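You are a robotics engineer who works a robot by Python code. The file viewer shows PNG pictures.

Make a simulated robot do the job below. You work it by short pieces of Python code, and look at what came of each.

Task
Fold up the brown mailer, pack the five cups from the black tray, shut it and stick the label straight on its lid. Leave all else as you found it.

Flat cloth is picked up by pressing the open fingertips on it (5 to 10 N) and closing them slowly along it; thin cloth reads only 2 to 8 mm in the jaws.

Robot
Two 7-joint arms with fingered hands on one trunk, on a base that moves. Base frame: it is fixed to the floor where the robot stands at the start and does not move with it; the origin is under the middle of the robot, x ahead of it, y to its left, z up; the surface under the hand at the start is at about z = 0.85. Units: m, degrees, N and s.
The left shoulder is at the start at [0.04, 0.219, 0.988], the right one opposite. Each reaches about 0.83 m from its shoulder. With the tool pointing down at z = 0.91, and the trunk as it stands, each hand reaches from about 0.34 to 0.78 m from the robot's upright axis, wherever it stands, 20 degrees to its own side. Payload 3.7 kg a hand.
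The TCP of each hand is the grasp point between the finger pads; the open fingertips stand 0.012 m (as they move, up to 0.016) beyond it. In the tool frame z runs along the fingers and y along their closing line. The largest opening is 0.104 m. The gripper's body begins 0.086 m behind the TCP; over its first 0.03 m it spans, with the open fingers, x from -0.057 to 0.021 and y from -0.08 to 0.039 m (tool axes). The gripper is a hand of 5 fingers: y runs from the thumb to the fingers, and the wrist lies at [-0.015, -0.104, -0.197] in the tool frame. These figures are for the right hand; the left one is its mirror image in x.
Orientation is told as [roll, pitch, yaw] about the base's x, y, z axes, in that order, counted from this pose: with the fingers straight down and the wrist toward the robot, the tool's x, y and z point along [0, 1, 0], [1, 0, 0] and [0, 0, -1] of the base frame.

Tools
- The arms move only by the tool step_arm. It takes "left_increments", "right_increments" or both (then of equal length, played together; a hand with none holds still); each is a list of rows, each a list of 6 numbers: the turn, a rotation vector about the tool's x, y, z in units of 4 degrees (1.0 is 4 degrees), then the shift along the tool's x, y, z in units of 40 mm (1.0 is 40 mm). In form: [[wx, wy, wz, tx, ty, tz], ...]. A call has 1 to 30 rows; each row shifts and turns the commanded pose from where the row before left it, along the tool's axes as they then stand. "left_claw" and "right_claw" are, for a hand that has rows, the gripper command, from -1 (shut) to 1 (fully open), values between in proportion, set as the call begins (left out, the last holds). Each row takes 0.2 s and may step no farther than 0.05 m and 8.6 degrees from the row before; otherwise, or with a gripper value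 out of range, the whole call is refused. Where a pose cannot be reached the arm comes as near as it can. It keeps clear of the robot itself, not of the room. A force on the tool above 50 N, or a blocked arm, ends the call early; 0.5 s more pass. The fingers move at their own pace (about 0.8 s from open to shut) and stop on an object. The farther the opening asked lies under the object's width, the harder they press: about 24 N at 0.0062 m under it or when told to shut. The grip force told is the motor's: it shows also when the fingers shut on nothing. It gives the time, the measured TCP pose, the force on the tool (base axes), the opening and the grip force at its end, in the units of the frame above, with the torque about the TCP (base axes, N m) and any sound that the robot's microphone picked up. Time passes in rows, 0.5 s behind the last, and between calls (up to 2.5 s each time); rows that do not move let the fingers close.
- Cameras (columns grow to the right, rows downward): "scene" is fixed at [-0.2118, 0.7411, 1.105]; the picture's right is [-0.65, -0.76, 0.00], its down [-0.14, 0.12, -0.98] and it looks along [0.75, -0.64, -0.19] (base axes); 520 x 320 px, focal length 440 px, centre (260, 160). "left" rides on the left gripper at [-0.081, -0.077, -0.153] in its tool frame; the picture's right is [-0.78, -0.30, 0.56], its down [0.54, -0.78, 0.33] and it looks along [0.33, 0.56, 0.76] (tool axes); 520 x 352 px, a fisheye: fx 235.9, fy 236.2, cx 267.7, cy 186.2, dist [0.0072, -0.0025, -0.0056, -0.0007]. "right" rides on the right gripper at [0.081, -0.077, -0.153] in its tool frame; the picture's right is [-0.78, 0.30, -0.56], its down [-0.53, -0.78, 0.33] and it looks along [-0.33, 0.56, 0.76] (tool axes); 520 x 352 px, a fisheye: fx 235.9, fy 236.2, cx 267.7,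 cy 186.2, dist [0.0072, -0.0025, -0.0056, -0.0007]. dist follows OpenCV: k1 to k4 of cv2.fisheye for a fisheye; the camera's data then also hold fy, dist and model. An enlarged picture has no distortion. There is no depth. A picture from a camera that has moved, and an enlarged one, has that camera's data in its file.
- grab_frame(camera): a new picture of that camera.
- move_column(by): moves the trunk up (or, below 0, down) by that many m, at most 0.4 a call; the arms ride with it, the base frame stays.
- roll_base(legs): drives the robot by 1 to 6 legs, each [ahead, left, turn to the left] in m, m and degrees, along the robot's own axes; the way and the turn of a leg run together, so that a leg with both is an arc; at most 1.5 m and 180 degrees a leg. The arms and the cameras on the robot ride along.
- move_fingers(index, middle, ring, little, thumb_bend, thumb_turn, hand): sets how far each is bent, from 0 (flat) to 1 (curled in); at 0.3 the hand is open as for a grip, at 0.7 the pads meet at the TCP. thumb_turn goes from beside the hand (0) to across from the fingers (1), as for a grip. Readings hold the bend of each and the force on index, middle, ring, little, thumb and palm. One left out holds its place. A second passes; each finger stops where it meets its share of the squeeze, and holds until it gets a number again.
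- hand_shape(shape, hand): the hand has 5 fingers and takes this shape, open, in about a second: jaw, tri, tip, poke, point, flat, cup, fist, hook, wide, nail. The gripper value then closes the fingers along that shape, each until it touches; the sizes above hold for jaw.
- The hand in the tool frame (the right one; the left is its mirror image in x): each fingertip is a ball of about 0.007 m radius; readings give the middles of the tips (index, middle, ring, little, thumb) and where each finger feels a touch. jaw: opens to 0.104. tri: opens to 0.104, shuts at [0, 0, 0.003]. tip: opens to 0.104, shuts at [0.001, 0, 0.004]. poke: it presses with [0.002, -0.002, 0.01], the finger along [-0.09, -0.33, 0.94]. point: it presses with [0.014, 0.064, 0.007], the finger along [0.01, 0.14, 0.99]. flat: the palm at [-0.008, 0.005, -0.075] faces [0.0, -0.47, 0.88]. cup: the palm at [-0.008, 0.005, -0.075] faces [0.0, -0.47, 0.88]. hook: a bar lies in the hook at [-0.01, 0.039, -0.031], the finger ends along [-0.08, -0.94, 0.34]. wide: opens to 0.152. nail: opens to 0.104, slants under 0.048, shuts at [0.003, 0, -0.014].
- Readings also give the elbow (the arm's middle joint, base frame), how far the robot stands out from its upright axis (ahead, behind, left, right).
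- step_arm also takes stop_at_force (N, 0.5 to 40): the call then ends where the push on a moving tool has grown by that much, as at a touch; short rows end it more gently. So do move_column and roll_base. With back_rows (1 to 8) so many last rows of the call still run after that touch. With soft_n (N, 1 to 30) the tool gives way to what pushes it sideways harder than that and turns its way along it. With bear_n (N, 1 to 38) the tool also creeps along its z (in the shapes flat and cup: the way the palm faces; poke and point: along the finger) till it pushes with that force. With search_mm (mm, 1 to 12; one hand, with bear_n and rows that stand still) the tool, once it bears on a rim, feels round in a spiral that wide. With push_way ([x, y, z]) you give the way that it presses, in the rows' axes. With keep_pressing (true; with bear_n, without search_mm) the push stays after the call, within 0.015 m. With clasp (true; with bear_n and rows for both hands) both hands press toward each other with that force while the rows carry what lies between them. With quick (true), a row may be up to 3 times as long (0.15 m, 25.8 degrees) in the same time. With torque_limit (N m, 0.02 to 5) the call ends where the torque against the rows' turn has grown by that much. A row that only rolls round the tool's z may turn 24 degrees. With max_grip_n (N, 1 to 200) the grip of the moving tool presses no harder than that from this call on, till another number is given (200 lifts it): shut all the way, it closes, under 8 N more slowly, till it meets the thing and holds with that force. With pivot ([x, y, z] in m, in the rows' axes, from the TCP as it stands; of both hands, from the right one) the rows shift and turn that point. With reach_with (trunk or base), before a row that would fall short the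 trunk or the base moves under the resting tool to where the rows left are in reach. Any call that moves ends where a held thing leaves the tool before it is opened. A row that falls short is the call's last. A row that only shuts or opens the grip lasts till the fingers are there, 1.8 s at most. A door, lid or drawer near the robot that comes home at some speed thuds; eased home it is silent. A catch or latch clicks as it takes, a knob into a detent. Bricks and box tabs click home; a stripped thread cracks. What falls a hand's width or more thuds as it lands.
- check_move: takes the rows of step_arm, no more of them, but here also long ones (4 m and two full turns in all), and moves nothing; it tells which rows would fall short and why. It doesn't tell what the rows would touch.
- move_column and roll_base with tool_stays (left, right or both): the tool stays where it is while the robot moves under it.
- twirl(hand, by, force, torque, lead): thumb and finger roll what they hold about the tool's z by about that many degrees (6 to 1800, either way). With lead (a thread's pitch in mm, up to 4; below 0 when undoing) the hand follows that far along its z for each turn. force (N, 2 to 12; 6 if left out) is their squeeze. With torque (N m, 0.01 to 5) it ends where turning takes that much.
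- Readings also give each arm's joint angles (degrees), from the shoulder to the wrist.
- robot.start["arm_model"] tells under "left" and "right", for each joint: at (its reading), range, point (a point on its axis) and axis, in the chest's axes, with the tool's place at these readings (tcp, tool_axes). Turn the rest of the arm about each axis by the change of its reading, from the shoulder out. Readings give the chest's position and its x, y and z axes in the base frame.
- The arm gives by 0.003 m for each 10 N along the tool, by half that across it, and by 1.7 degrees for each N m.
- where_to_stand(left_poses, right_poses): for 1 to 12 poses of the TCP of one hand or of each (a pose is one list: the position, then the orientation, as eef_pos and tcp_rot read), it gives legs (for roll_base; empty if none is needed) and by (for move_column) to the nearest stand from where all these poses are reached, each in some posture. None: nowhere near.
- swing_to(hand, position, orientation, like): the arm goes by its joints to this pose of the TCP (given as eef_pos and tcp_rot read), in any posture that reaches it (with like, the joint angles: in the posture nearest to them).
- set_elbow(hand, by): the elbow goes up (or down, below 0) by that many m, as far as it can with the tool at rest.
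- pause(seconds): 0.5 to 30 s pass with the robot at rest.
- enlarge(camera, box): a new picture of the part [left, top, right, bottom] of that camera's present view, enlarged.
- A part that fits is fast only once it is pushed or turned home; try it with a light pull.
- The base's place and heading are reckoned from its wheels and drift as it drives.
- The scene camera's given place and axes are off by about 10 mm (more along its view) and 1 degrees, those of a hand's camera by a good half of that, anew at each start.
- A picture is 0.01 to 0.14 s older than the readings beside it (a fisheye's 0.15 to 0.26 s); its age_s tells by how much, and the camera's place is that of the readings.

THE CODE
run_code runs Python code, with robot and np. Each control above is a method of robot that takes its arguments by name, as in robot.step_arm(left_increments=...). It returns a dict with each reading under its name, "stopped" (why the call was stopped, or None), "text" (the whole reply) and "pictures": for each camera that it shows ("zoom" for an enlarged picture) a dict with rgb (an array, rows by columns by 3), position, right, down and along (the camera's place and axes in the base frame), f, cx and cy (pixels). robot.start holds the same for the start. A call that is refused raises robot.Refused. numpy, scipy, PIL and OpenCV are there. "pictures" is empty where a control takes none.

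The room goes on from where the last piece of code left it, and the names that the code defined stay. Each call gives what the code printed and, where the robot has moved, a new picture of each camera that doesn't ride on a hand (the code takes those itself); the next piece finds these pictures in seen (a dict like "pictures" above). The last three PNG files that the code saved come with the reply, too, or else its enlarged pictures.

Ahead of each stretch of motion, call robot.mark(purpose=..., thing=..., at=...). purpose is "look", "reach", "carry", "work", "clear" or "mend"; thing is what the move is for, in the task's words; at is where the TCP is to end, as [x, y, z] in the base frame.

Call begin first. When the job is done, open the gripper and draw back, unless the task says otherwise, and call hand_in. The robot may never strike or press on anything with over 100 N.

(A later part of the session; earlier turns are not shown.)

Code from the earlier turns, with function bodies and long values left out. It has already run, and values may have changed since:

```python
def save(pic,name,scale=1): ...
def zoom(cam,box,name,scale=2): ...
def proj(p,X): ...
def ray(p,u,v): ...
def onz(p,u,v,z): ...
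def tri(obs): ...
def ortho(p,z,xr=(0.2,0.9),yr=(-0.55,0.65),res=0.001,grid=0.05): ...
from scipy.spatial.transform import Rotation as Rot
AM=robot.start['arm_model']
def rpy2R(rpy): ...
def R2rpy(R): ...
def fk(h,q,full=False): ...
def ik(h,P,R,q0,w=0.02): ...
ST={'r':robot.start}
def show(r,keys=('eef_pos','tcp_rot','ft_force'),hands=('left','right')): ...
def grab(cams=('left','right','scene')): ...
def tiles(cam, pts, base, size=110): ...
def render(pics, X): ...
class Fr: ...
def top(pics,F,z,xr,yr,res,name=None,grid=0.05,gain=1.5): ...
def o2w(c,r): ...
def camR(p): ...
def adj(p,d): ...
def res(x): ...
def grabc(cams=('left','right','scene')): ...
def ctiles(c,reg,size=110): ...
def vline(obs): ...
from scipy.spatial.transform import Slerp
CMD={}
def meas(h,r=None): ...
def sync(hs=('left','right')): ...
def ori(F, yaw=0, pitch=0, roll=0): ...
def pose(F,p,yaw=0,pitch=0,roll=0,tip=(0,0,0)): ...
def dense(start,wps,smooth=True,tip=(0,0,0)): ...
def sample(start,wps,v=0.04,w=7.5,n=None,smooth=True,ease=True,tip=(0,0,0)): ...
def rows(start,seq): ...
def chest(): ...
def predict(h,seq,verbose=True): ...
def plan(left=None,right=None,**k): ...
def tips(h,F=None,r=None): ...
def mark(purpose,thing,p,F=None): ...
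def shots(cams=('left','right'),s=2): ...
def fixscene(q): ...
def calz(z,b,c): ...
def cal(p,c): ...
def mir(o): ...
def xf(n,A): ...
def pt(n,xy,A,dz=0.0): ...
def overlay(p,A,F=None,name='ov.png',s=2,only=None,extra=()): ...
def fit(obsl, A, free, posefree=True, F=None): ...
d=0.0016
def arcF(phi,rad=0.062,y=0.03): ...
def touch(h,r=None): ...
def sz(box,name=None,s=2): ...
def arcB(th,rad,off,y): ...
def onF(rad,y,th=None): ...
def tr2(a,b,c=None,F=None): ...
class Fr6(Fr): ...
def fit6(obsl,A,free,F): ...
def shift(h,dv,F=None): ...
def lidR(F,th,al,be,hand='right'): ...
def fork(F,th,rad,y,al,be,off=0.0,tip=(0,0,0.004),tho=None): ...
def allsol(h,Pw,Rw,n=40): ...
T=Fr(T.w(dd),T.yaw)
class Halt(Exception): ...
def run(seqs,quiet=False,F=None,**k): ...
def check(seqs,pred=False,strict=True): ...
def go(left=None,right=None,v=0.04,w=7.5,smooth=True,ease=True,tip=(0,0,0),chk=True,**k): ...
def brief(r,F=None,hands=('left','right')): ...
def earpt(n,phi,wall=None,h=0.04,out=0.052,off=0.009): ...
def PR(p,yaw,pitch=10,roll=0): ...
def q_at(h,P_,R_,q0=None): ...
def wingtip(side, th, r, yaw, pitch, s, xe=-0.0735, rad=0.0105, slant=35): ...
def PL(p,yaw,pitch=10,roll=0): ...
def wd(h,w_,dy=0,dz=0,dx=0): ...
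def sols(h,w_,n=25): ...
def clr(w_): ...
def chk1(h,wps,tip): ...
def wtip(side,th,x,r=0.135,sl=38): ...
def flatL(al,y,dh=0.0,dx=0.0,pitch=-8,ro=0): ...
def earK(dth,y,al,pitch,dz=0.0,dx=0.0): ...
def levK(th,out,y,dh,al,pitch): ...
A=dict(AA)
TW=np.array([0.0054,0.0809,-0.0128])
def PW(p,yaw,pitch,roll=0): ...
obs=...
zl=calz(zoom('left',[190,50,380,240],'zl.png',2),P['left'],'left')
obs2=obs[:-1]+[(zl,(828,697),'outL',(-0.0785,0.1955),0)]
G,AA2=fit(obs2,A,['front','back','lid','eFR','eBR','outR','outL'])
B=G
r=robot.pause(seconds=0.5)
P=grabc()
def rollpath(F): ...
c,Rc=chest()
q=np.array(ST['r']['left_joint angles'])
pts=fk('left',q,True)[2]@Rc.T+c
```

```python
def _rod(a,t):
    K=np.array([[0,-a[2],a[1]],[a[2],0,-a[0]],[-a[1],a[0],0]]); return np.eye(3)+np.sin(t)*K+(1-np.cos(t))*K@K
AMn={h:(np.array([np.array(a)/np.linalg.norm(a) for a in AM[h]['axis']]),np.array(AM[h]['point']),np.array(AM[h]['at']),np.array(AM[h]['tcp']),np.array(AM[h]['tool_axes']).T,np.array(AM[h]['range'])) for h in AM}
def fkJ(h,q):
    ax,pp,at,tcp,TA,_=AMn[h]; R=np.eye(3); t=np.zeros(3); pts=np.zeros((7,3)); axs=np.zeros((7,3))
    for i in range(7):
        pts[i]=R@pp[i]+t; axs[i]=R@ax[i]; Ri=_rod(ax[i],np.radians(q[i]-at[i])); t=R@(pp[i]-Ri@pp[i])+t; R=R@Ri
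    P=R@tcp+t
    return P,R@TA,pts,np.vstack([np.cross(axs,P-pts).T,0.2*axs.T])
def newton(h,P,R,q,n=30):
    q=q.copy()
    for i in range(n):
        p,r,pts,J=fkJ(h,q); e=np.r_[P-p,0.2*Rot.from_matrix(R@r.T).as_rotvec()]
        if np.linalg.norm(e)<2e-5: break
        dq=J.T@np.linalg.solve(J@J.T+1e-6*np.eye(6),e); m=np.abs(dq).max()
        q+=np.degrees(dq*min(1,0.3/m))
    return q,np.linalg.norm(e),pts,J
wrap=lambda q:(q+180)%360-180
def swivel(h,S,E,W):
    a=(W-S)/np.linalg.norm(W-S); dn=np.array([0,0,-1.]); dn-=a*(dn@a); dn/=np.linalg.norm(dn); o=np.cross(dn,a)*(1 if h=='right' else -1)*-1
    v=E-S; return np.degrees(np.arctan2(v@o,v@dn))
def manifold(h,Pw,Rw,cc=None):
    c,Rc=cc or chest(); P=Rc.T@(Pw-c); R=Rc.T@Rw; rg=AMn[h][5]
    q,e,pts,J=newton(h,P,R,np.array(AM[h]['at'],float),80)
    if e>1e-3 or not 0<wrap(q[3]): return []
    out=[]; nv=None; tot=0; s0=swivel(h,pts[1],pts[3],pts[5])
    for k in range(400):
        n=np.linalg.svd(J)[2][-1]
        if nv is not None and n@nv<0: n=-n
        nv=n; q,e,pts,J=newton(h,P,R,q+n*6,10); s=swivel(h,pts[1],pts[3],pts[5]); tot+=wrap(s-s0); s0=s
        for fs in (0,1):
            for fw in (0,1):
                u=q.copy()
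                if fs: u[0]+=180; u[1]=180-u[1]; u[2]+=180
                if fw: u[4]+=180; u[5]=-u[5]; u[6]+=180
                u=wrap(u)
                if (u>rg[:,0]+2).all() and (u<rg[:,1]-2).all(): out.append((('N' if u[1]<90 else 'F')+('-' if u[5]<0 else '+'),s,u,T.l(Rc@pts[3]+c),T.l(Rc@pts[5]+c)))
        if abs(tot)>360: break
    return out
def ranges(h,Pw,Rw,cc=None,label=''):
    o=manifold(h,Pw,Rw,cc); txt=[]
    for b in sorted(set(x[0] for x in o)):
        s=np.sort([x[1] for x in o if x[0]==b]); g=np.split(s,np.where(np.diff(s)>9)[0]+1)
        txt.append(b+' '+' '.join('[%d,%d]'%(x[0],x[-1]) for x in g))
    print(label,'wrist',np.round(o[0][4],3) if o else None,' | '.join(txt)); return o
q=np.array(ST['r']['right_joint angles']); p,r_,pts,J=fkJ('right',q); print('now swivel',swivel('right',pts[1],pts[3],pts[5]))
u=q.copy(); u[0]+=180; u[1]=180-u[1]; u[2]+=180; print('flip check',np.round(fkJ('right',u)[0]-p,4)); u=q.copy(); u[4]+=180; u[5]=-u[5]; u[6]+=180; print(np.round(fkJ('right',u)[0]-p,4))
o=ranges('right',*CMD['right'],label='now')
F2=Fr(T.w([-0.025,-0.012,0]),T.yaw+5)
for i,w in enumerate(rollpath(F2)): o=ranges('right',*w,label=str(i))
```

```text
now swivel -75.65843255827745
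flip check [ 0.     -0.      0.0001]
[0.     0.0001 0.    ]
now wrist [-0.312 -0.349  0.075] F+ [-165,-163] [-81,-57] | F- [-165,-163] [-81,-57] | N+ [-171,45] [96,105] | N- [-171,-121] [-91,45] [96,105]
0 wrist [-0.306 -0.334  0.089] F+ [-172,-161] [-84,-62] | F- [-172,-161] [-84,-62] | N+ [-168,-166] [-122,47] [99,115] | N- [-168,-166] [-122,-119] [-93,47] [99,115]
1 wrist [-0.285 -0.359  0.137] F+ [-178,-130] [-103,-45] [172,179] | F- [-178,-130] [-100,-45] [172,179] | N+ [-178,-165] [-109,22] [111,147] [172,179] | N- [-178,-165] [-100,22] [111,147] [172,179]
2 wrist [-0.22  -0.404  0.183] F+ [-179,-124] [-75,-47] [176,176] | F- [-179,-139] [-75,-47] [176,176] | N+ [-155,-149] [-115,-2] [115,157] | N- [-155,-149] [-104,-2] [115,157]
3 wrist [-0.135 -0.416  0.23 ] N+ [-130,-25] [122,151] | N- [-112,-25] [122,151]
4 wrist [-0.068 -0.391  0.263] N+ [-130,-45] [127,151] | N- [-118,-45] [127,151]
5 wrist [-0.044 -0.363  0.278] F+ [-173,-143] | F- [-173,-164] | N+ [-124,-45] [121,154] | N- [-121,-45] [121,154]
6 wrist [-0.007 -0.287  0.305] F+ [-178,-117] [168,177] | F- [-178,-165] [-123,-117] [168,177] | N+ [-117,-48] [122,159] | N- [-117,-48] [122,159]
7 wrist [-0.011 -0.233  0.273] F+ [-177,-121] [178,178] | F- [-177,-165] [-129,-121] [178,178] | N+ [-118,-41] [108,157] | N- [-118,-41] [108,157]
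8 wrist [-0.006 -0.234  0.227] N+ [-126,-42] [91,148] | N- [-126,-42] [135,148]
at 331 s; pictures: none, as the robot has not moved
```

```python
def sim(h,seq,q,every=2,show=True):
    c,Rc=chest(); out=[]; rg=AMn[h][5]
    p0,r0=fkJ(h,q)[:2]; prev=(Rc@p0+c,Rc@r0)
    for i,(P_,R_) in enumerate(seq):
        sl=Slerp([0,1],Rot.from_matrix([prev[1],R_]))
        for s in (0.25,0.5,0.75,1):
            Pc=Rc.T@(prev[0]+(P_-prev[0])*s-c); Rr=Rc.T@sl(s).as_matrix()
            q,e,pts,J=newton(h,Pc,Rr,q)
        prev=(P_,R_); bad=[j+1 for j in range(7) if not rg[j,0]<q[j]<rg[j,1]]
        out.append(q.copy())
        if show and (i%every==0 or i==len(seq)-1 or bad): print(i,np.round(q),'elb',np.round(T.l(Rc@pts[3]+c),3),'wr',np.round(T.l(Rc@pts[5]+c),3),'sw %d'%swivel(h,pts[1],pts[3],pts[5]),'BAD %s'%bad if bad else '','e %.3f'%e if e>1e-3 else '')
    return q
def elbow_to(h,q,sw):
    P_,R_=fkJ(h,q)[:2]
    for k in range(300):
        p,r,pts,J=fkJ(h,q); s=swivel(h,pts[1],pts[3],pts[5])
        if abs(wrap(s-sw))<1: break
        n=np.linalg.svd(J)[2][-1]; p2=fkJ(h,q+n)[2]; n*=np.sign(wrap(swivel(h,p2[1],p2[3],p2[5])-s)*wrap(sw-s))
        q=newton(h,P_,R_,q+n*1.5)[0]
    c,Rc=chest(); print('elbow ->',np.round(q),np.round(T.l(Rc@pts[3]+c),3)); return q
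q0=np.array(ST['r']['right_joint angles'])
lift=[PR(wtip(-1,th,x,r=0.125,sl=14),yaw,pit) for th,x,yaw,pit in [(10,-0.045,0,-22),(35,-0.04,0,-20),(60,-0.03,5,-15),(88,-0.015,15,-10)]]
s1=sample(CMD['right'],lift); q1=sim('right',s1,q0)
over=[PW(wtip(-1,90,-0.012,r=0.13),45,-10),PW(wtip(-1,90,-0.012,r=0.13),75,-10)]+[pose(B,(-0.012,y,z),78,pit,0,tip=(0.006,0.038,0.004)) for y,z,pit in [(-0.099,0.132,-10),(-0.061,0.0845,-5)]]+[pose(B,(-0.015,-0.118,0.03),85,0,0)]
s2=sample(s1[-1],over)
for sw in (-95,-105,-115):
    q2=elbow_to('right',q1,sw); sim('right',s2,q2,every=2)
```

```text
0 [ 144.  135. -144.   68.  135.  -49.  -99.] elb [-0.494 -0.167  0.188] wr [-0.296 -0.352  0.076] sw -76  
1 [ 144.  129. -150.   67.  133.  -46.  -92.] elb [-0.478 -0.187  0.208] wr [-0.27  -0.358  0.091] sw -82 BAD [3] 
2 [ 133.  126. -143.   78.  132.  -42.  -84.] elb [-0.498 -0.197  0.239] wr [-0.268 -0.346  0.133] sw -87  
4 [ 112.  121. -127.   94.  126.  -40.  -68.] elb [-0.511 -0.216  0.303] wr [-0.249 -0.316  0.217] sw -94  
6 [ 106.  117. -119.  101.  121.  -45.  -61.] elb [-0.497 -0.225  0.328] wr [-0.22  -0.288  0.257] sw -94  
elbow -> [ 106.  117. -119.  101.  121.  -45.  -61.] [-0.497 -0.225  0.328]
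0 [ 107.  115. -120.   98.  123.  -49.  -65.] elb [-0.486 -0.229  0.327] wr [-0.208 -0.297  0.262] sw -94  
2 [ 112.  106. -123.   87.  132.  -62.  -79.] elb [-0.436 -0.24   0.335] wr [-0.161 -0.324  0.277] sw -94  
4 [ 114.   94. -130.   73.  142.  -73.  -96.] elb [-0.373 -0.244  0.359] wr [-0.108 -0.343  0.281] sw -102  
6 [ 105.   78. -134.   55.  156.  -85. -114.] elb [-0.293 -0.228  0.381] wr [-0.048 -0.355  0.281] sw -117  
8 [ 103.   71. -134.   50.  156.  -93. -122.] elb [-0.259 -0.213  0.385] wr [-0.011 -0.338  0.289] sw -120  
10 [ 113.   77. -134.   75.  146.  -81. -108.] elb [-0.294 -0.227  0.392] wr [-0.017 -0.258  0.299] sw -110  
12 [ 105.   72. -137.   76.  144.  -70. -115.] elb [-0.267 -0.217  0.386] wr [-0.013 -0.226  0.24 ] sw -120  
13 [ 102.   70. -137.   73.  145.  -70. -119.] elb [-0.257 -0.212  0.382] wr [-0.008 -0.23   0.227] sw -122  
elbow -> [  91.  114. -112.  101.  131.  -39.  -68.] [-0.488 -0.232  0.362]
0 [  93.  112. -112.   98.  133.  -44.  -71.] elb [-0.478 -0.234  0.359] wr [-0.208 -0.297  0.262] sw -102  
2 [  97.  104. -113.   87.  138.  -59.  -83.] elb [-0.431 -0.243  0.358] wr [-0.161 -0.324  0.277] sw -100  
4 [  98.   93. -115.   73.  144.  -72.  -97.] elb [-0.372 -0.244  0.364] wr [-0.108 -0.343  0.281] sw -104  
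6 [  94.   79. -117.   55.  150.  -86. -112.] elb [-0.299 -0.23   0.369] wr [-0.048 -0.355  0.281] sw -111  
8 [  94.   73. -118.   50.  149.  -94. -119.] elb [-0.265 -0.217  0.371] wr [-0.011 -0.338  0.289] sw -112  
10 [ 100.   79. -117.   75.  142.  -83. -105.] elb [-0.299 -0.23   0.377] wr [-0.017 -0.258  0.299] sw -105  
12 [  93.   75. -121.   76.  138.  -73. -111.] elb [-0.277 -0.222  0.368] wr [-0.013 -0.226  0.24 ] sw -113  
13 [  91.   73. -121.   73.  138.  -73. -115.] elb [-0.267 -0.217  0.364] wr [-0.008 -0.23   0.227] sw -115  
elbow -> [  73.  112. -102.  101.  146.  -34.  -78.] [-0.472 -0.235  0.398]
0 [  74.  110. -101.   98.  146.  -39.  -80.] elb [-0.463 -0.237  0.394] wr [-0.208 -0.297  0.262] sw -112  
2 [ 76. 102. -98.  87. 146. -56. -88.] elb [-0.423 -0.244  0.381] wr [-0.161 -0.324  0.277] sw -108  
4 [ 77.  93. -96.  73. 146. -72. -98.] elb [-0.37  -0.244  0.369] wr [-0.108 -0.343  0.281] sw -106  
6 [  78.   80.  -96.   55.  144.  -88. -109.] elb [-0.304 -0.231  0.355] wr [-0.048 -0.355  0.281] sw -104  
8 [  80.   74.  -96.   50.  140.  -97. -115.] elb [-0.271 -0.219  0.353] wr [-0.011 -0.338  0.289] sw -102  
10 [  83.   80.  -95.   75.  137.  -85. -103.] elb [-0.303 -0.231  0.361] wr [-0.017 -0.258  0.299] sw -99  
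12 [  77.   76.  -99.   76.  132.  -76. -108.] elb [-0.285 -0.224  0.348] wr [-0.013 -0.226  0.24 ] sw -106  
13 [  76.   75. -100.   73.  131.  -76. -111.] elb [-0.277 -0.22   0.344] wr [-0.008 -0.23   0.227] sw -107
at 331 s; pictures: none, as the robot has not moved
```

```python
mark('work','left ears of the brown mailer',B.l(CMD['left'][0])+np.array([-0.002,-0.012,0]))
r=go(left=[shift('left',[-0.002,-0.012,0],B)],right=[shift('right',[-0.018,0,0],B)],v=0.006,F=B)
print(touch('left'))
r=robot.move_fingers(hand='right',index=0.02,middle=0,ring=0,little=0); ST['r']=r; brief(r,B)
print(touch('left')); print(r['right_fingertips']); print(tips('right'))
P=shots(['right']); overlay(P['right'],A,name='ov.png'); overlay(grabc(['left'])['left'],A,name='ov2.png')
```

```text
t 333.3 stopped: None
  left tcp [-0.0054  0.1077 -0.0043] ypr [-100.2  -36.5    4.9] F [ 2.6  0.1 10.2] ff [7.2, 0.0, 0.0, 3.8, 0.1, 0.1] open 0.1489 err [-2.   0.1  6.8] elbow [-0.218  0.565  0.134]
  right tcp [-0.1611 -0.2543 -0.0361] ypr [  0.2 -32.   -3.8] F [ 0.7 -0.1  0.4] ff [0.0, 0.1, 0.0, 0.0, 0.0, 0.1] open 0.152 err [-4.2 -0.9 -1.6] elbow [-0.516 -0.151  0.189]
[[-0.0234, 0.0993, 0.0641], None, None, [0.039, 0.0993, 0.0695], None]
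t 334.7 stopped: None
  left tcp [-0.0053  0.1077 -0.0048] ypr [-100.1  -36.4    4.7] F [2.9 0.5 9.5] ff [7.1, 0.0, 0.0, 2.7, 0.0, 0.1] open 0.1492 err [-1.9  0.1  6.3] elbow [-0.218  0.565  0.134]
  right tcp [-0.1606 -0.2544 -0.0361] ypr [  0.1 -31.9  -3.7] F [-0.3 -0.2  0.6] ff [0.0, 0.0, 0.0, 0.0, 0.1, 0.0] open 0.1631 err [-3.6 -0.9 -1.6] elbow [-0.516 -0.151  0.189]
[[-0.0232, 0.0985, 0.0637], None, None, [0.0422, 0.0998, 0.0721], None]
[[0.0108, 0.0935, -0.0215], [-0.0108, 0.0929, -0.0098], [-0.0326, 0.0965, -0.022], [-0.0542, 0.0772, -0.0368], [0.0002, -0.0833, -0.0146]]
[[-0.0922 -0.2421  0.0309]
 [-0.0872 -0.2644  0.0219]
 [-0.0913 -0.2854  0.0353]
 [-0.1162 -0.306   0.0388]
 [-0.239  -0.2533 -0.0678]]
at 336 s; pictures: scene, right.png, ov.png, ov2.png
```

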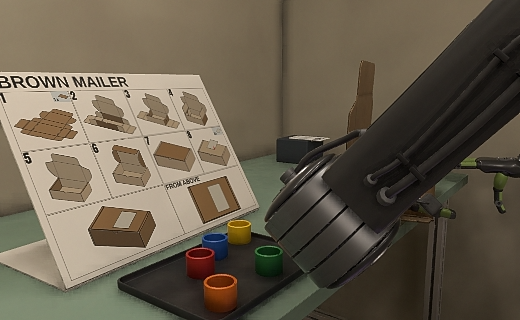

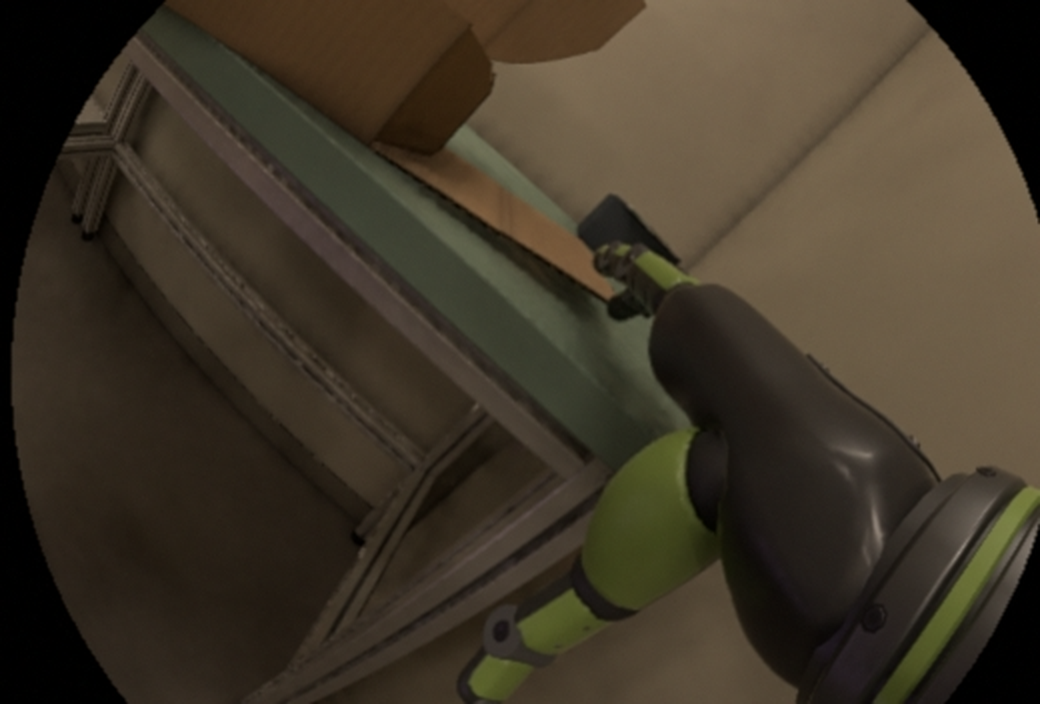

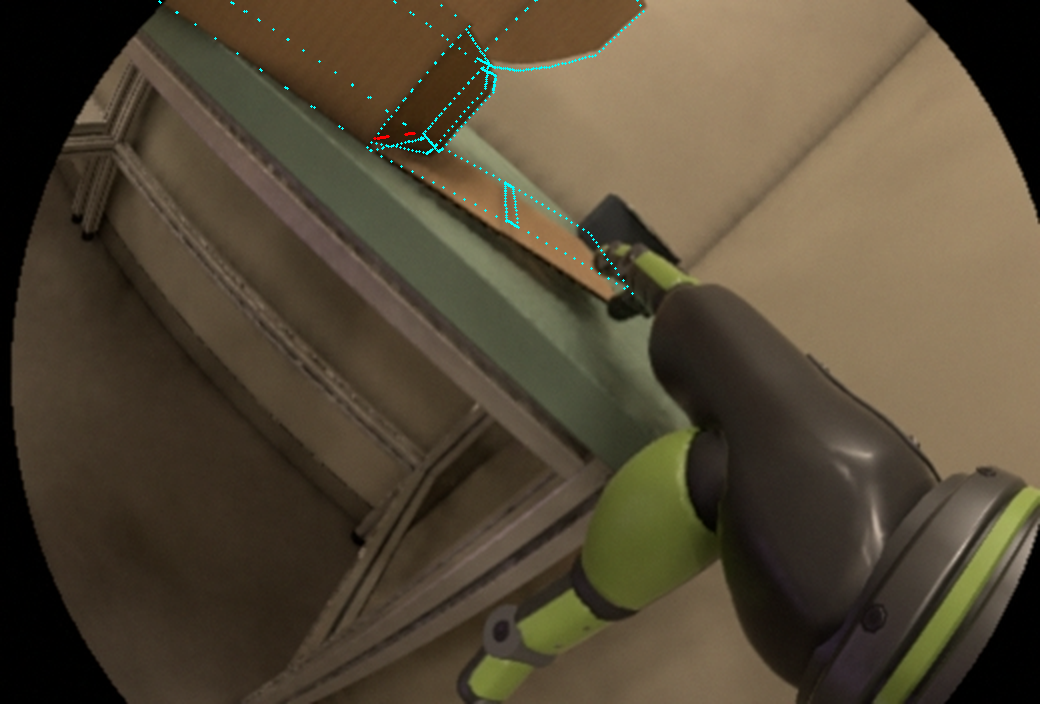

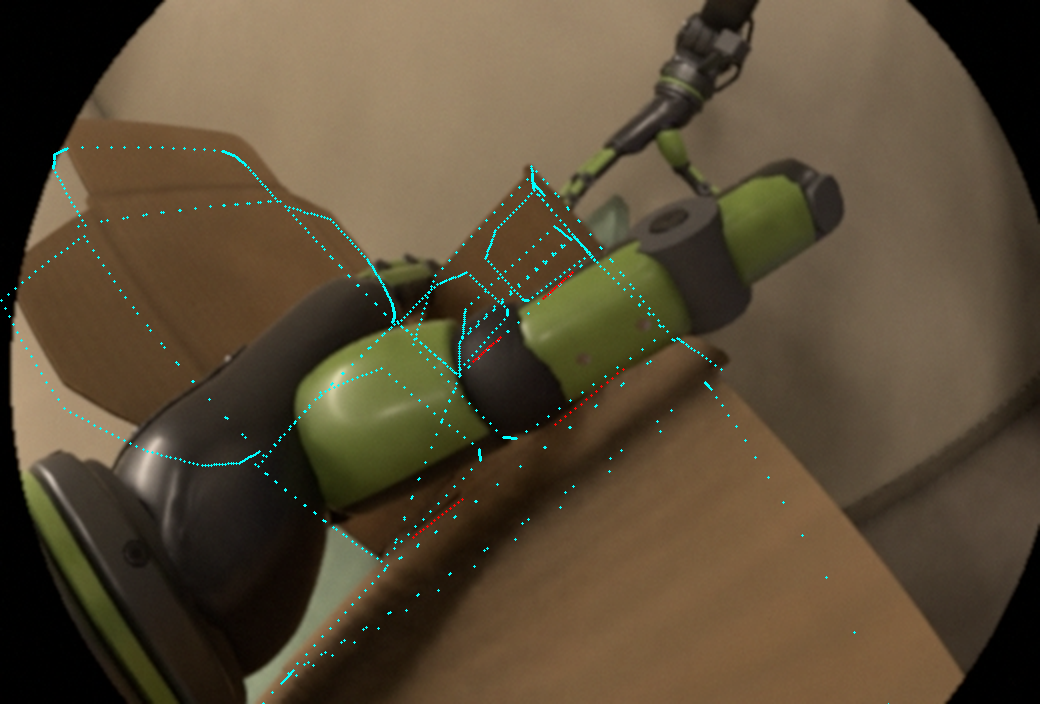

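```python
P=grabc(['right']); zr=calz(zoom('right',[170,50,350,190],'zr.png',2),P['right'],'right')
print(ST['r']['right_joint angles'])
for th in (5,7,9):
    AA=dict(A,outR=th); print(th,(proj(zr,B.w(np.array([pt('inR',(-0.0712,-0.274),AA,-d),pt('outR',(-0.0785,-0.1955),AA,-d),pt('outR',(-0.0785,-0.1212),AA,-d)])))+.5)*2-.5)
```

```text
[139.7, 139.2, -138.0, 70.2, 136.5, -52.5, -102.6]
5 [[759.0542 772.842 ]
 [471.0146 570.5385]
 [116.0245 311.04  ]]
7 [[774.8633 754.8075]
 [478.7196 559.6907]
 [116.3291 311.2557]]
9 [[790.2939 736.0446]
 [486.1036 548.4703]
 [116.6384 311.4609]]
at 336 s; pictures: zr.png
```

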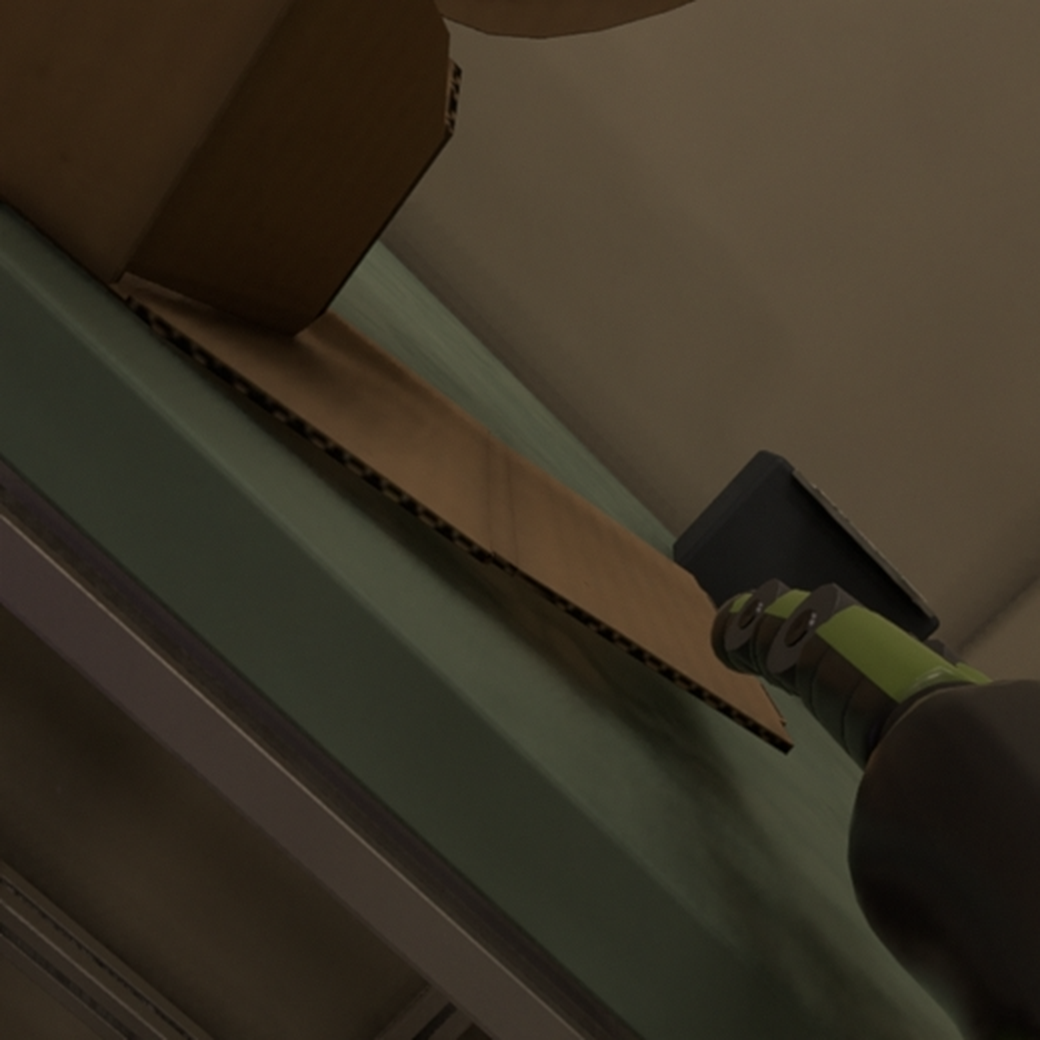

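```python
A['outR']=7.7
TI=np.array([0.0108,0.0935,-0.0215])
mark('reach','right side wall of the brown mailer',pose(B,(-0.045,-0.254,0.0095),0,-22,0,tip=TI)[0]*0+B.l(pose(B,(-0.045,-0.254,0.0095),0,-22,0,tip=TI)[0]))
r=go(right=[pose(B,(-0.089,-0.254,0.0115),0,-22,0,tip=TI)],tip=TI,F=B,v=0.015,w=4)
TI=np.array(r['right_fingertips'][0]); print(TI); print(tips('right'))
dz=0.009-tips('right')[0][2]+B.l(CMD['right'][0]+CMD['right'][1]@TI)[2]; print('cmd z',dz)
r=go(right=[pose(B,(-0.082,-0.254,dz),0,-22,0,tip=TI),pose(B,(-0.048,-0.254,dz),0,-22,0,tip=TI)],tip=TI,F=B,v=0.012,w=4)
print(tips('right'),touch('right'))
P=shots(['right']); overlay(P['right'],A,name='ov.png')
```

```text
t 337.4 stopped: None
  left tcp [-0.0043  0.1084 -0.0044] ypr [-100.   -36.4    4.6] F [2.7 0.6 9.2] ff [6.4, 0.1, 0.0, 4.1, 0.0, 0.1] open 0.1492 err [-0.8  0.8  6.7] elbow [-0.219  0.565  0.137]
  right tcp [-0.1724 -0.2657 -0.0448] ypr [  0.1 -21.   -0. ] F [ 0.6 -0.3 -0.1] ff [0.0, 0.1, 0.1, 0.1, 0.0, 0.1] open 0.1631 err [-4.8 -0.9 -1.3] elbow [-0.503 -0.181  0.212]
[ 0.0108  0.0935 -0.0215]
[[-0.0928 -0.2548  0.0088]
 [-0.0803 -0.2767  0.012 ]
 [-0.0891 -0.2974  0.0123]
 [-0.1134 -0.3197  0.018 ]
 [-0.2554 -0.2656 -0.061 ]]
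cmd z 0.011720617547824488
t 338.9 stopped: None
  left tcp [-0.0034  0.1082 -0.0053] ypr [-99.9 -36.4   4.4] F [2.2 0.6 7.9] ff [6.0, 0.0, 0.0, 2.7, 0.1, 0.0] open 0.1493 err [0.1 0.6 5.8] elbow [-0.219  0.565  0.137]
  right tcp [-0.1302 -0.2665 -0.0452] ypr [  0.1 -21.   -0.1] F [-0.3  0.8  0.4] ff [0.0, 0.0, 0.1, 0.0, 0.1, 0.0] open 0.1631 err [-3.5 -1.7 -2. ] elbow [-0.477 -0.181  0.202]
[[-0.0506 -0.2555  0.0084]
 [-0.0376 -0.2761  0.0122]
 [-0.0469 -0.2981  0.012 ]
 [-0.0712 -0.3205  0.0177]
 [-0.2132 -0.2664 -0.0614]] None
at 339 s; pictures: scene, right.png, ov.png
```

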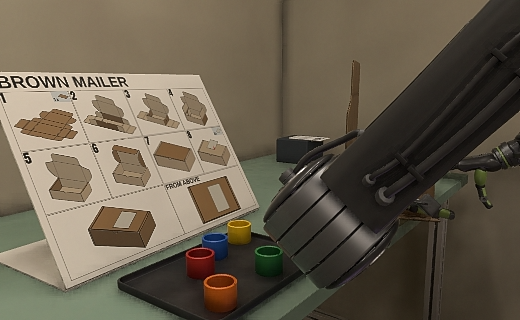

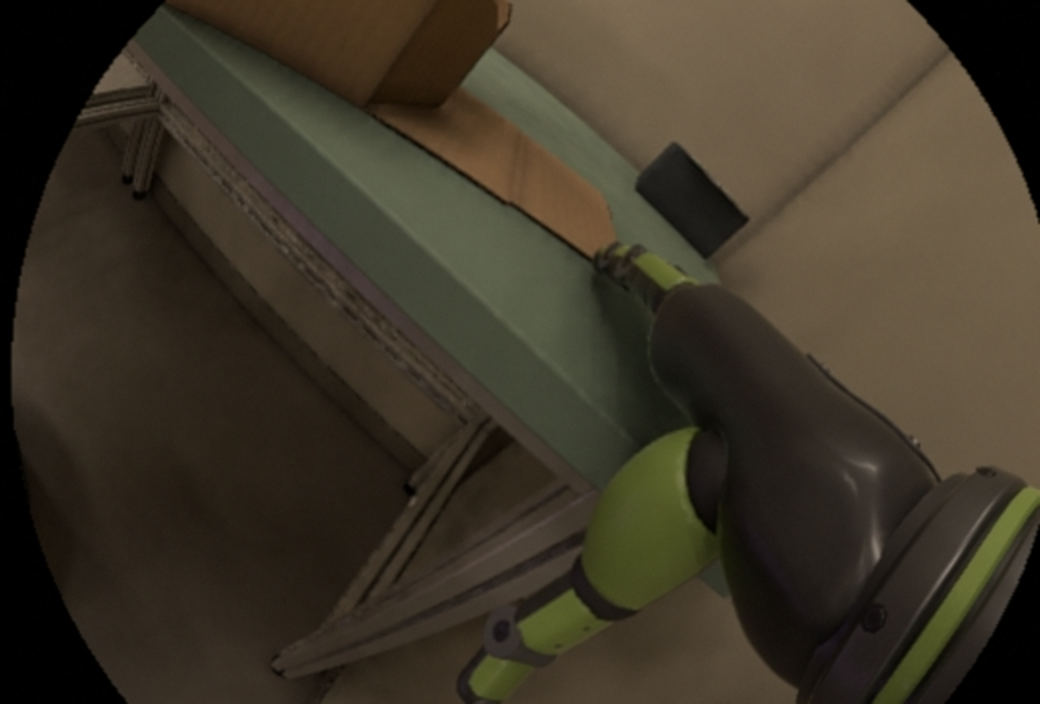

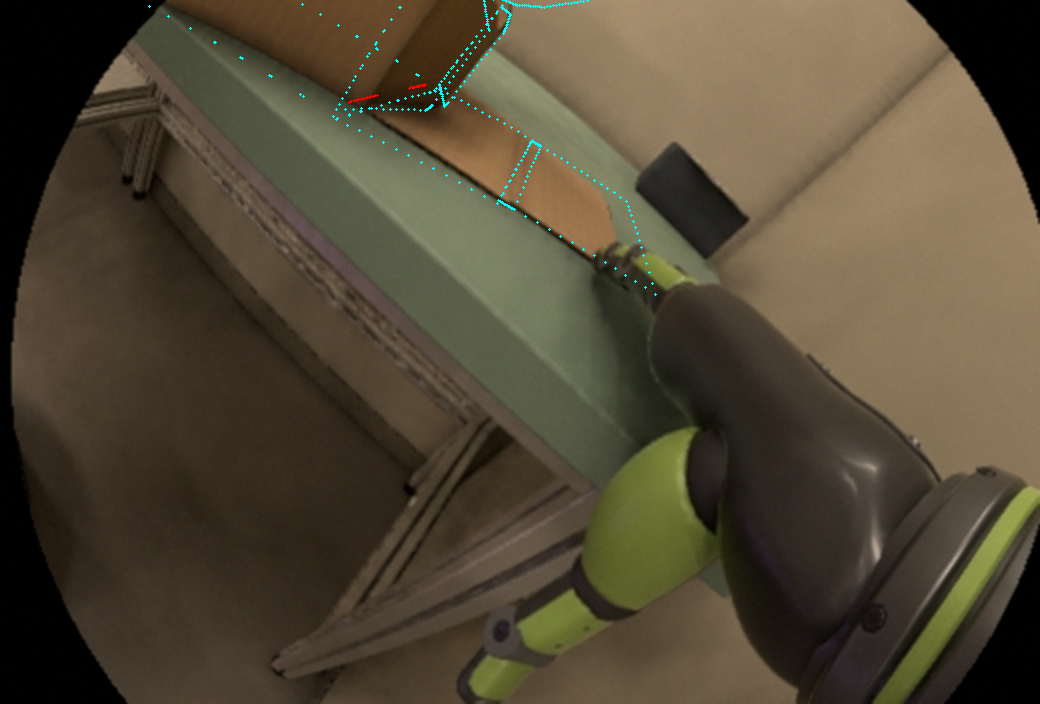

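```python
P=shots(['left']); Pr=grabc(['right']); zr=calz(zoom('right',[160,0,340,150],'zr.png',2),Pr['right'],'right')
z=sz([300,40,520,260],'sc.png')
```

```text
at 340 s; pictures: left.png, zr.png, sc.png
```

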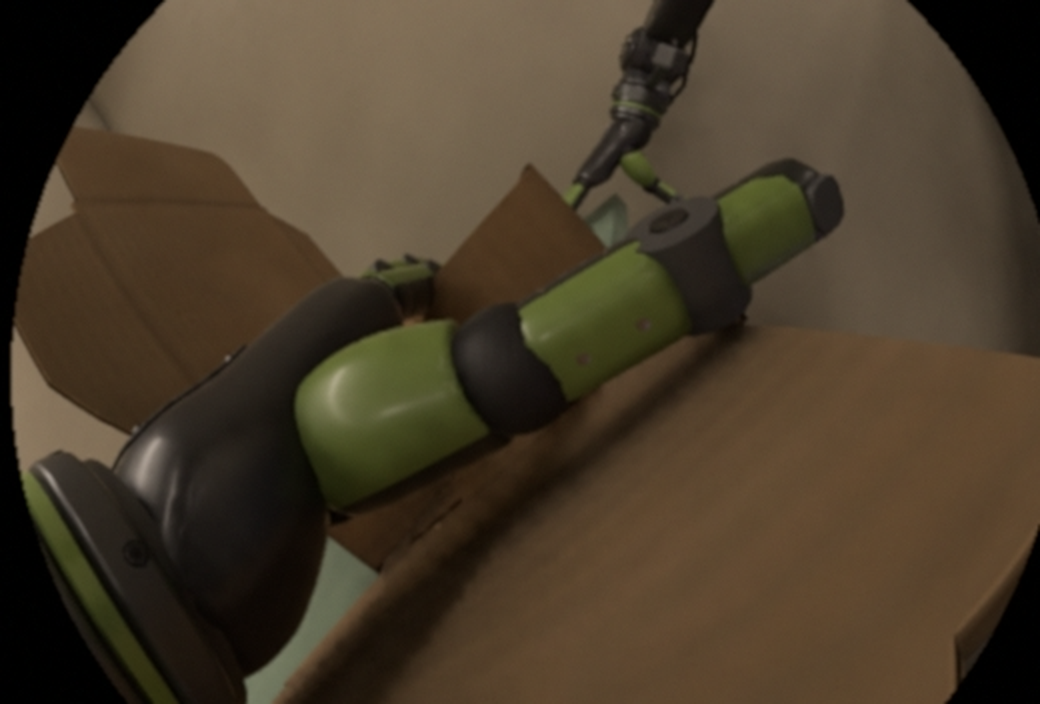

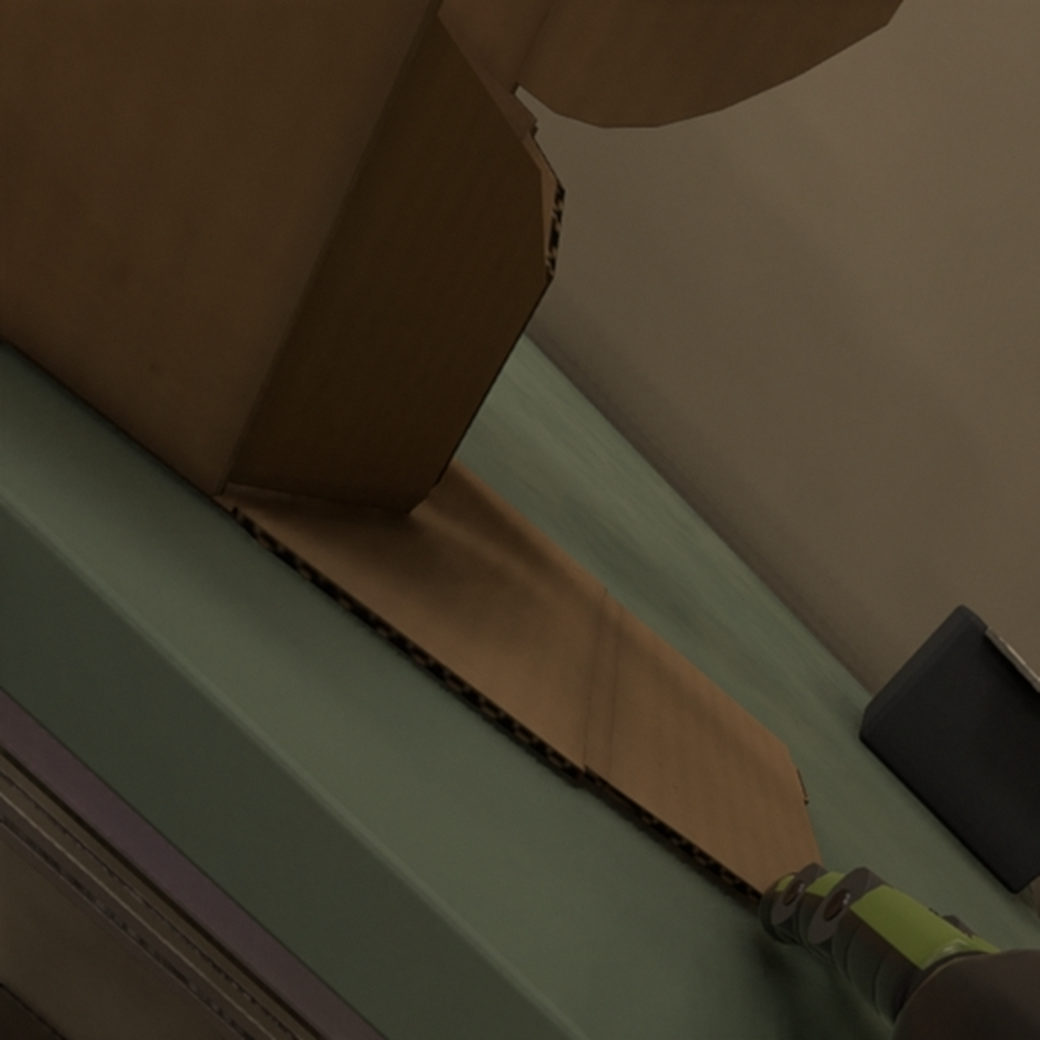

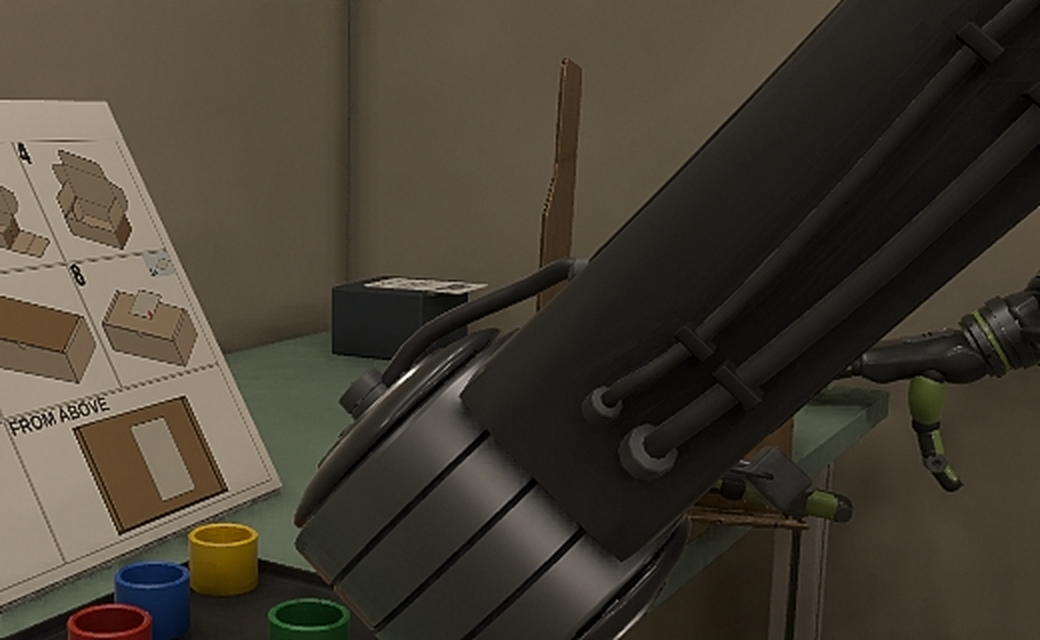

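```python
L=P['left']
obs=[(zr,(218,492),'front',(-0.0772,-0.1187),-d),(zr,(440,8),'front',(-0.151,-0.1187),-d),
(zr,(412,512),'eFR',(-0.084,-0.1915),-d),(zr,(540,170),'eFR',(-0.1455,-0.167),-d),(zr,(546,278),'eFR',(-0.133,-0.1915),-d),
(zr,(553,277),'eBR',(0.133,-0.1915),0),(zr,(563,188),'eBR',(0.1455,-0.167),0),
(zr,(886,24),'dustR',(0.217,-0.1755),0),(zr,(582,770),'outR',(-0.0785,-0.1955),d),(zr,(606,590),'outR',(0.0785,-0.1955),d),(zr,(785,742),'inR',(0.0712,-0.274),d),
(L,(528,164),'front',(-0.151,0.1187),0),(L,(76,208),'lid',(0.3025,0.106),d),(L,(260,205),'lid',(0.3025,-0.106),d),
(L,(49,384),'dustL',(0.217,0.1755),0),(L,(381,571),'base',(0.0785,0.1212),0)]
G6,AA=fit6(obs,A,['front','back','lid','eFR','eBR','outR'],B)
G,AA2=fit(obs,A,['front','back','lid','eFR','eBR','outR'])
print(tips('right',G)); print(tips('left',G)); print(G.l(B.w(np.array([t for t in touch('left') if t]))))
overlay(zr,AA,F=G6,name='ov.png'); overlay(L,AA,F=G6,name='ov2.png')
```

```text
origin in T [-0.0524 -0.0087  0.0015] ypr in T [21.4 -0.7 -0.5] {'front': 92.1, 'back': 90.0, 'lid': 0.5, 'eFR': 72.3, 'eBR': 70.7, 'outR': 0.3} res [0.8 1.7 2.6 1.1 1.9 0.3 0.1 0.4 0.8 1.4 1.6 0.2 1.1 1.7 0.9 0.6]
origin in T [-0.0524 -0.0081  0.    ] yaw in T 21.42 {'front': 90.2, 'back': 88.2, 'lid': 4.3, 'eFR': 72.1, 'eBR': 70.8, 'outR': 2.2} res [2.4 1.3 2.1 2.  2.4 0.4 1.7 4.1 1.6 1.4 0.5 1.3 2.2 5.1 1.7 2. ]
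[[-0.0838 -0.2508  0.0084]
 [-0.0729 -0.2726  0.0122]
 [-0.0843 -0.2935  0.012 ]
 [-0.1107 -0.3134  0.0177]
 [-0.2466 -0.2456 -0.0614]]
[[-0.0275  0.0484  0.0599]
 [-0.0112  0.0338  0.0744]
 [ 0.0119  0.037   0.0742]
 [ 0.0358  0.0571  0.0731]
 [-0.0942  0.1968  0.0361]]
[[-0.021   0.1013  0.0631]
 [ 0.0435  0.0978  0.0707]]
at 340 s; pictures: ov.png, ov2.png
```

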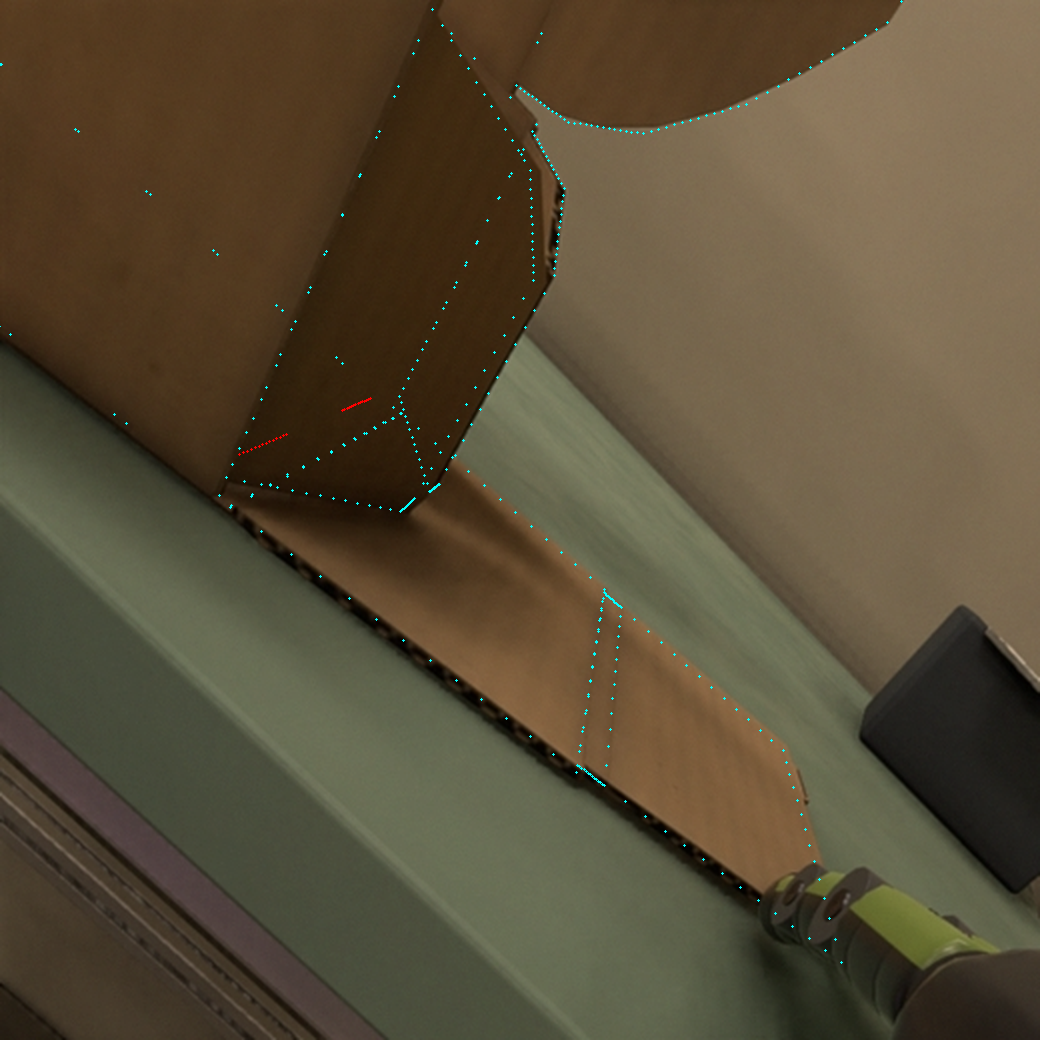

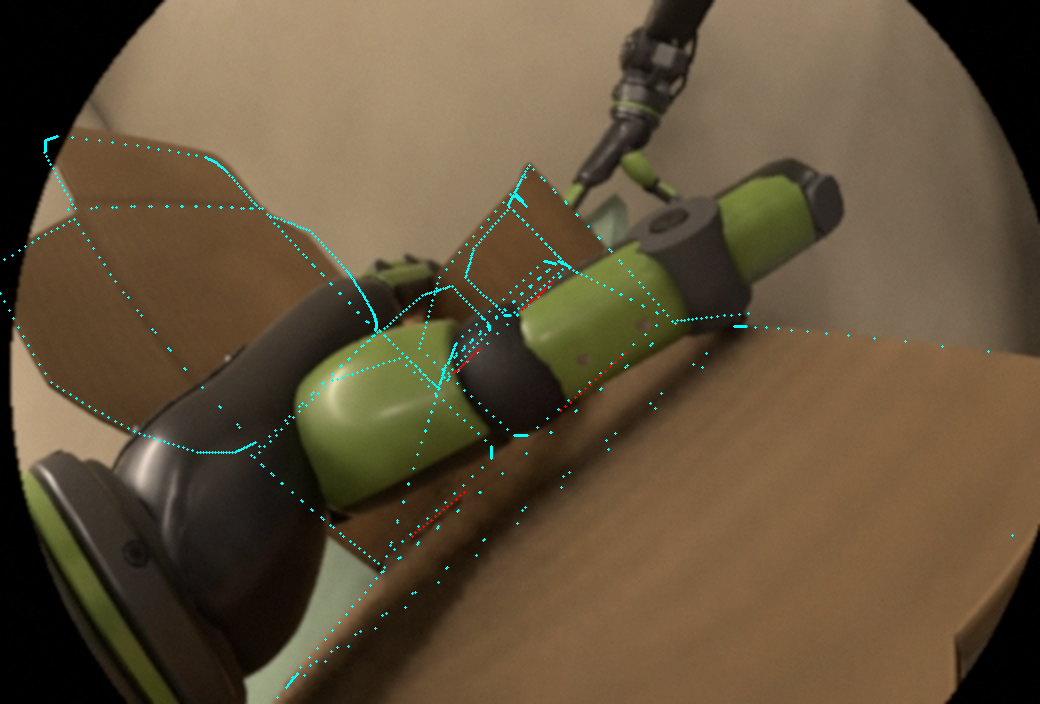

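```python
B=G; A.update(front=90.5,back=89,lid=1,eFR=72,eBR=71,outR=1,outL=17,eFL=107,eBL=122)
print(ST['r']['right_fingertips'])
TM=np.array([-0.0215,0.1059,-0.0201])
c,Rc=chest(); q0=np.array(ST['r']['right_joint angles'])
print(B.l(CMD['right'][0]+CMD['right'][1]@TM))
W=[pose(B,(-0.085,-0.27,0.05),-5,-15,0,tip=TM),pose(B,(-0.07,-0.22,0.105),5,0,0,tip=TM),pose(B,(-0.03,-0.19,0.09),45,20,0,tip=TM),pose(B,(0,-0.172,0.04),85,35,0,tip=TM),pose(B,(0,-0.165,0.017),88,35,0,tip=TM)]
W2=[pose(B,(0,-0.068,0.017),88,35,0,tip=TM)]
sq=plan(right=W+W2,tip=TM); sim('right',sq['right'],q0)
print(robot.check_move(right_increments=rows(CMD['right'],sq['right'])[:30])['text'])
```

```text
[[0.0108, 0.0935, -0.0215], [-0.0098, 0.107, -0.0204], [-0.0318, 0.0982, -0.0235], [-0.0541, 0.0775, -0.0375], [0.0002, -0.0833, -0.0146]]
[-0.0723 -0.2828  0.0151]
0 [ 138.  129. -141.   74.  124.  -48.  -82.] elb [-0.493 -0.189  0.218] wr [-0.273 -0.36   0.127] sw -80  
2 [ 115.  123. -124.   90.  116.  -50.  -64.] elb [-0.512 -0.213  0.293] wr [-0.258 -0.346  0.228] sw -89  
4 [ 107.  116. -113.   94.  110.  -60.  -56.] elb [-0.489 -0.229  0.328] wr [-0.215 -0.328  0.289] sw -90  
6 [ 106.  107. -112.   88.  110.  -68.  -65.] elb [-0.444 -0.241  0.342] wr [-0.167 -0.332  0.308] sw -91  
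8 [ 106.   97. -113.   81.  110.  -75.  -74.] elb [-0.392 -0.246  0.357] wr [-0.113 -0.328  0.322] sw -93  
10 [ 105.   88. -114.   74.  108.  -79.  -83.] elb [-0.343 -0.242  0.37 ] wr [-0.062 -0.314  0.329] sw -97  
12 [ 103.   81. -115.   71.  106.  -79.  -93.] elb [-0.308 -0.234  0.378] wr [-0.024 -0.291  0.328] sw -100  
14 [ 101.   75. -116.   69.  104.  -77. -102.] elb [-0.276 -0.223  0.382] wr [ 0.008 -0.262  0.318] sw -104  
16 [  97.   71. -118.   70.  102.  -71. -109.] elb [-0.253 -0.214  0.376] wr [ 0.025 -0.229  0.283] sw -109  
18 [ 100.   75. -119.   90.   95.  -71.  -92.] elb [-0.273 -0.223  0.378] wr [-0.004 -0.157  0.283] sw -106  
19 [ 100.   75. -119.   94.   94.  -71.  -89.] elb [-0.275 -0.223  0.379] wr [-0.01  -0.14   0.283] sw -105  
every row is in reach
right fingertips at the last pose, as now bent (base frame): [[0.318, -0.146, 0.873], [0.331, -0.127, 0.864], [0.353, -0.12, 0.872], [0.376, -0.116, 0.895], [0.406, -0.269, 0.969]]
at 340 s; pictures: scene
```

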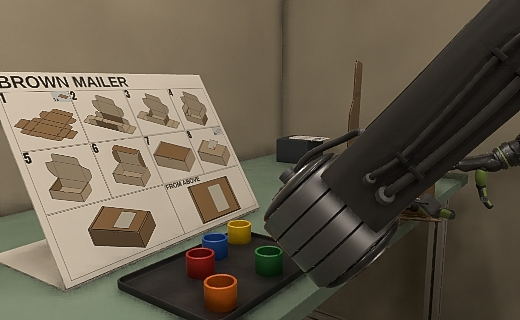

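```python
mark('reach','right ears of the brown mailer',B.l(W[-1][0]))
r=go(right=W,left=[shift('left',[0,0,0.002])],tip={'right':TM},F=B)
print(r['right_joint angles'],touch('left')); print(tips('right'))
P=grabc(['right','left']); overlay(P['right'],A,name='ov.png'); overlay(P['left'],A,name='ov2.png')
```

```text
t 343.9 stopped: None
  left tcp [-0.0018  0.107  -0.0038] ypr [-106.6  -36.3    5.5] F [-1.2 -1.  10.8] ff [2.3, 0.0, 0.1, 8.0, 0.0, 0.0] open 0.1473 err [-0.8  1.   5.3] elbow [-0.22   0.563  0.138]
  right tcp [-0.0266 -0.2615  0.0585] ypr [88.5 35.   1.1] F [ 1.3 -0.5 -0.9] ff [0.0, 0.0, 0.0, 0.0, 0.1, 0.1] open 0.1631 err [-1.7  1.  -2.8] elbow [-0.251 -0.21   0.378]
[93.4, 70.7, -114.3, 69.2, 100.3, -72.2, -108.9] [[-0.022, 0.1024, 0.064], None, None, [0.0404, 0.1002, 0.0682], None]
[[-0.0347 -0.1722  0.0226]
 [-0.0144 -0.1645  0.014 ]
 [ 0.0081 -0.1688  0.0209]
 [ 0.0304 -0.1785  0.0439]
 [-0.028  -0.3213  0.1182]]
at 344 s; pictures: scene, ov.png, ov2.png
```

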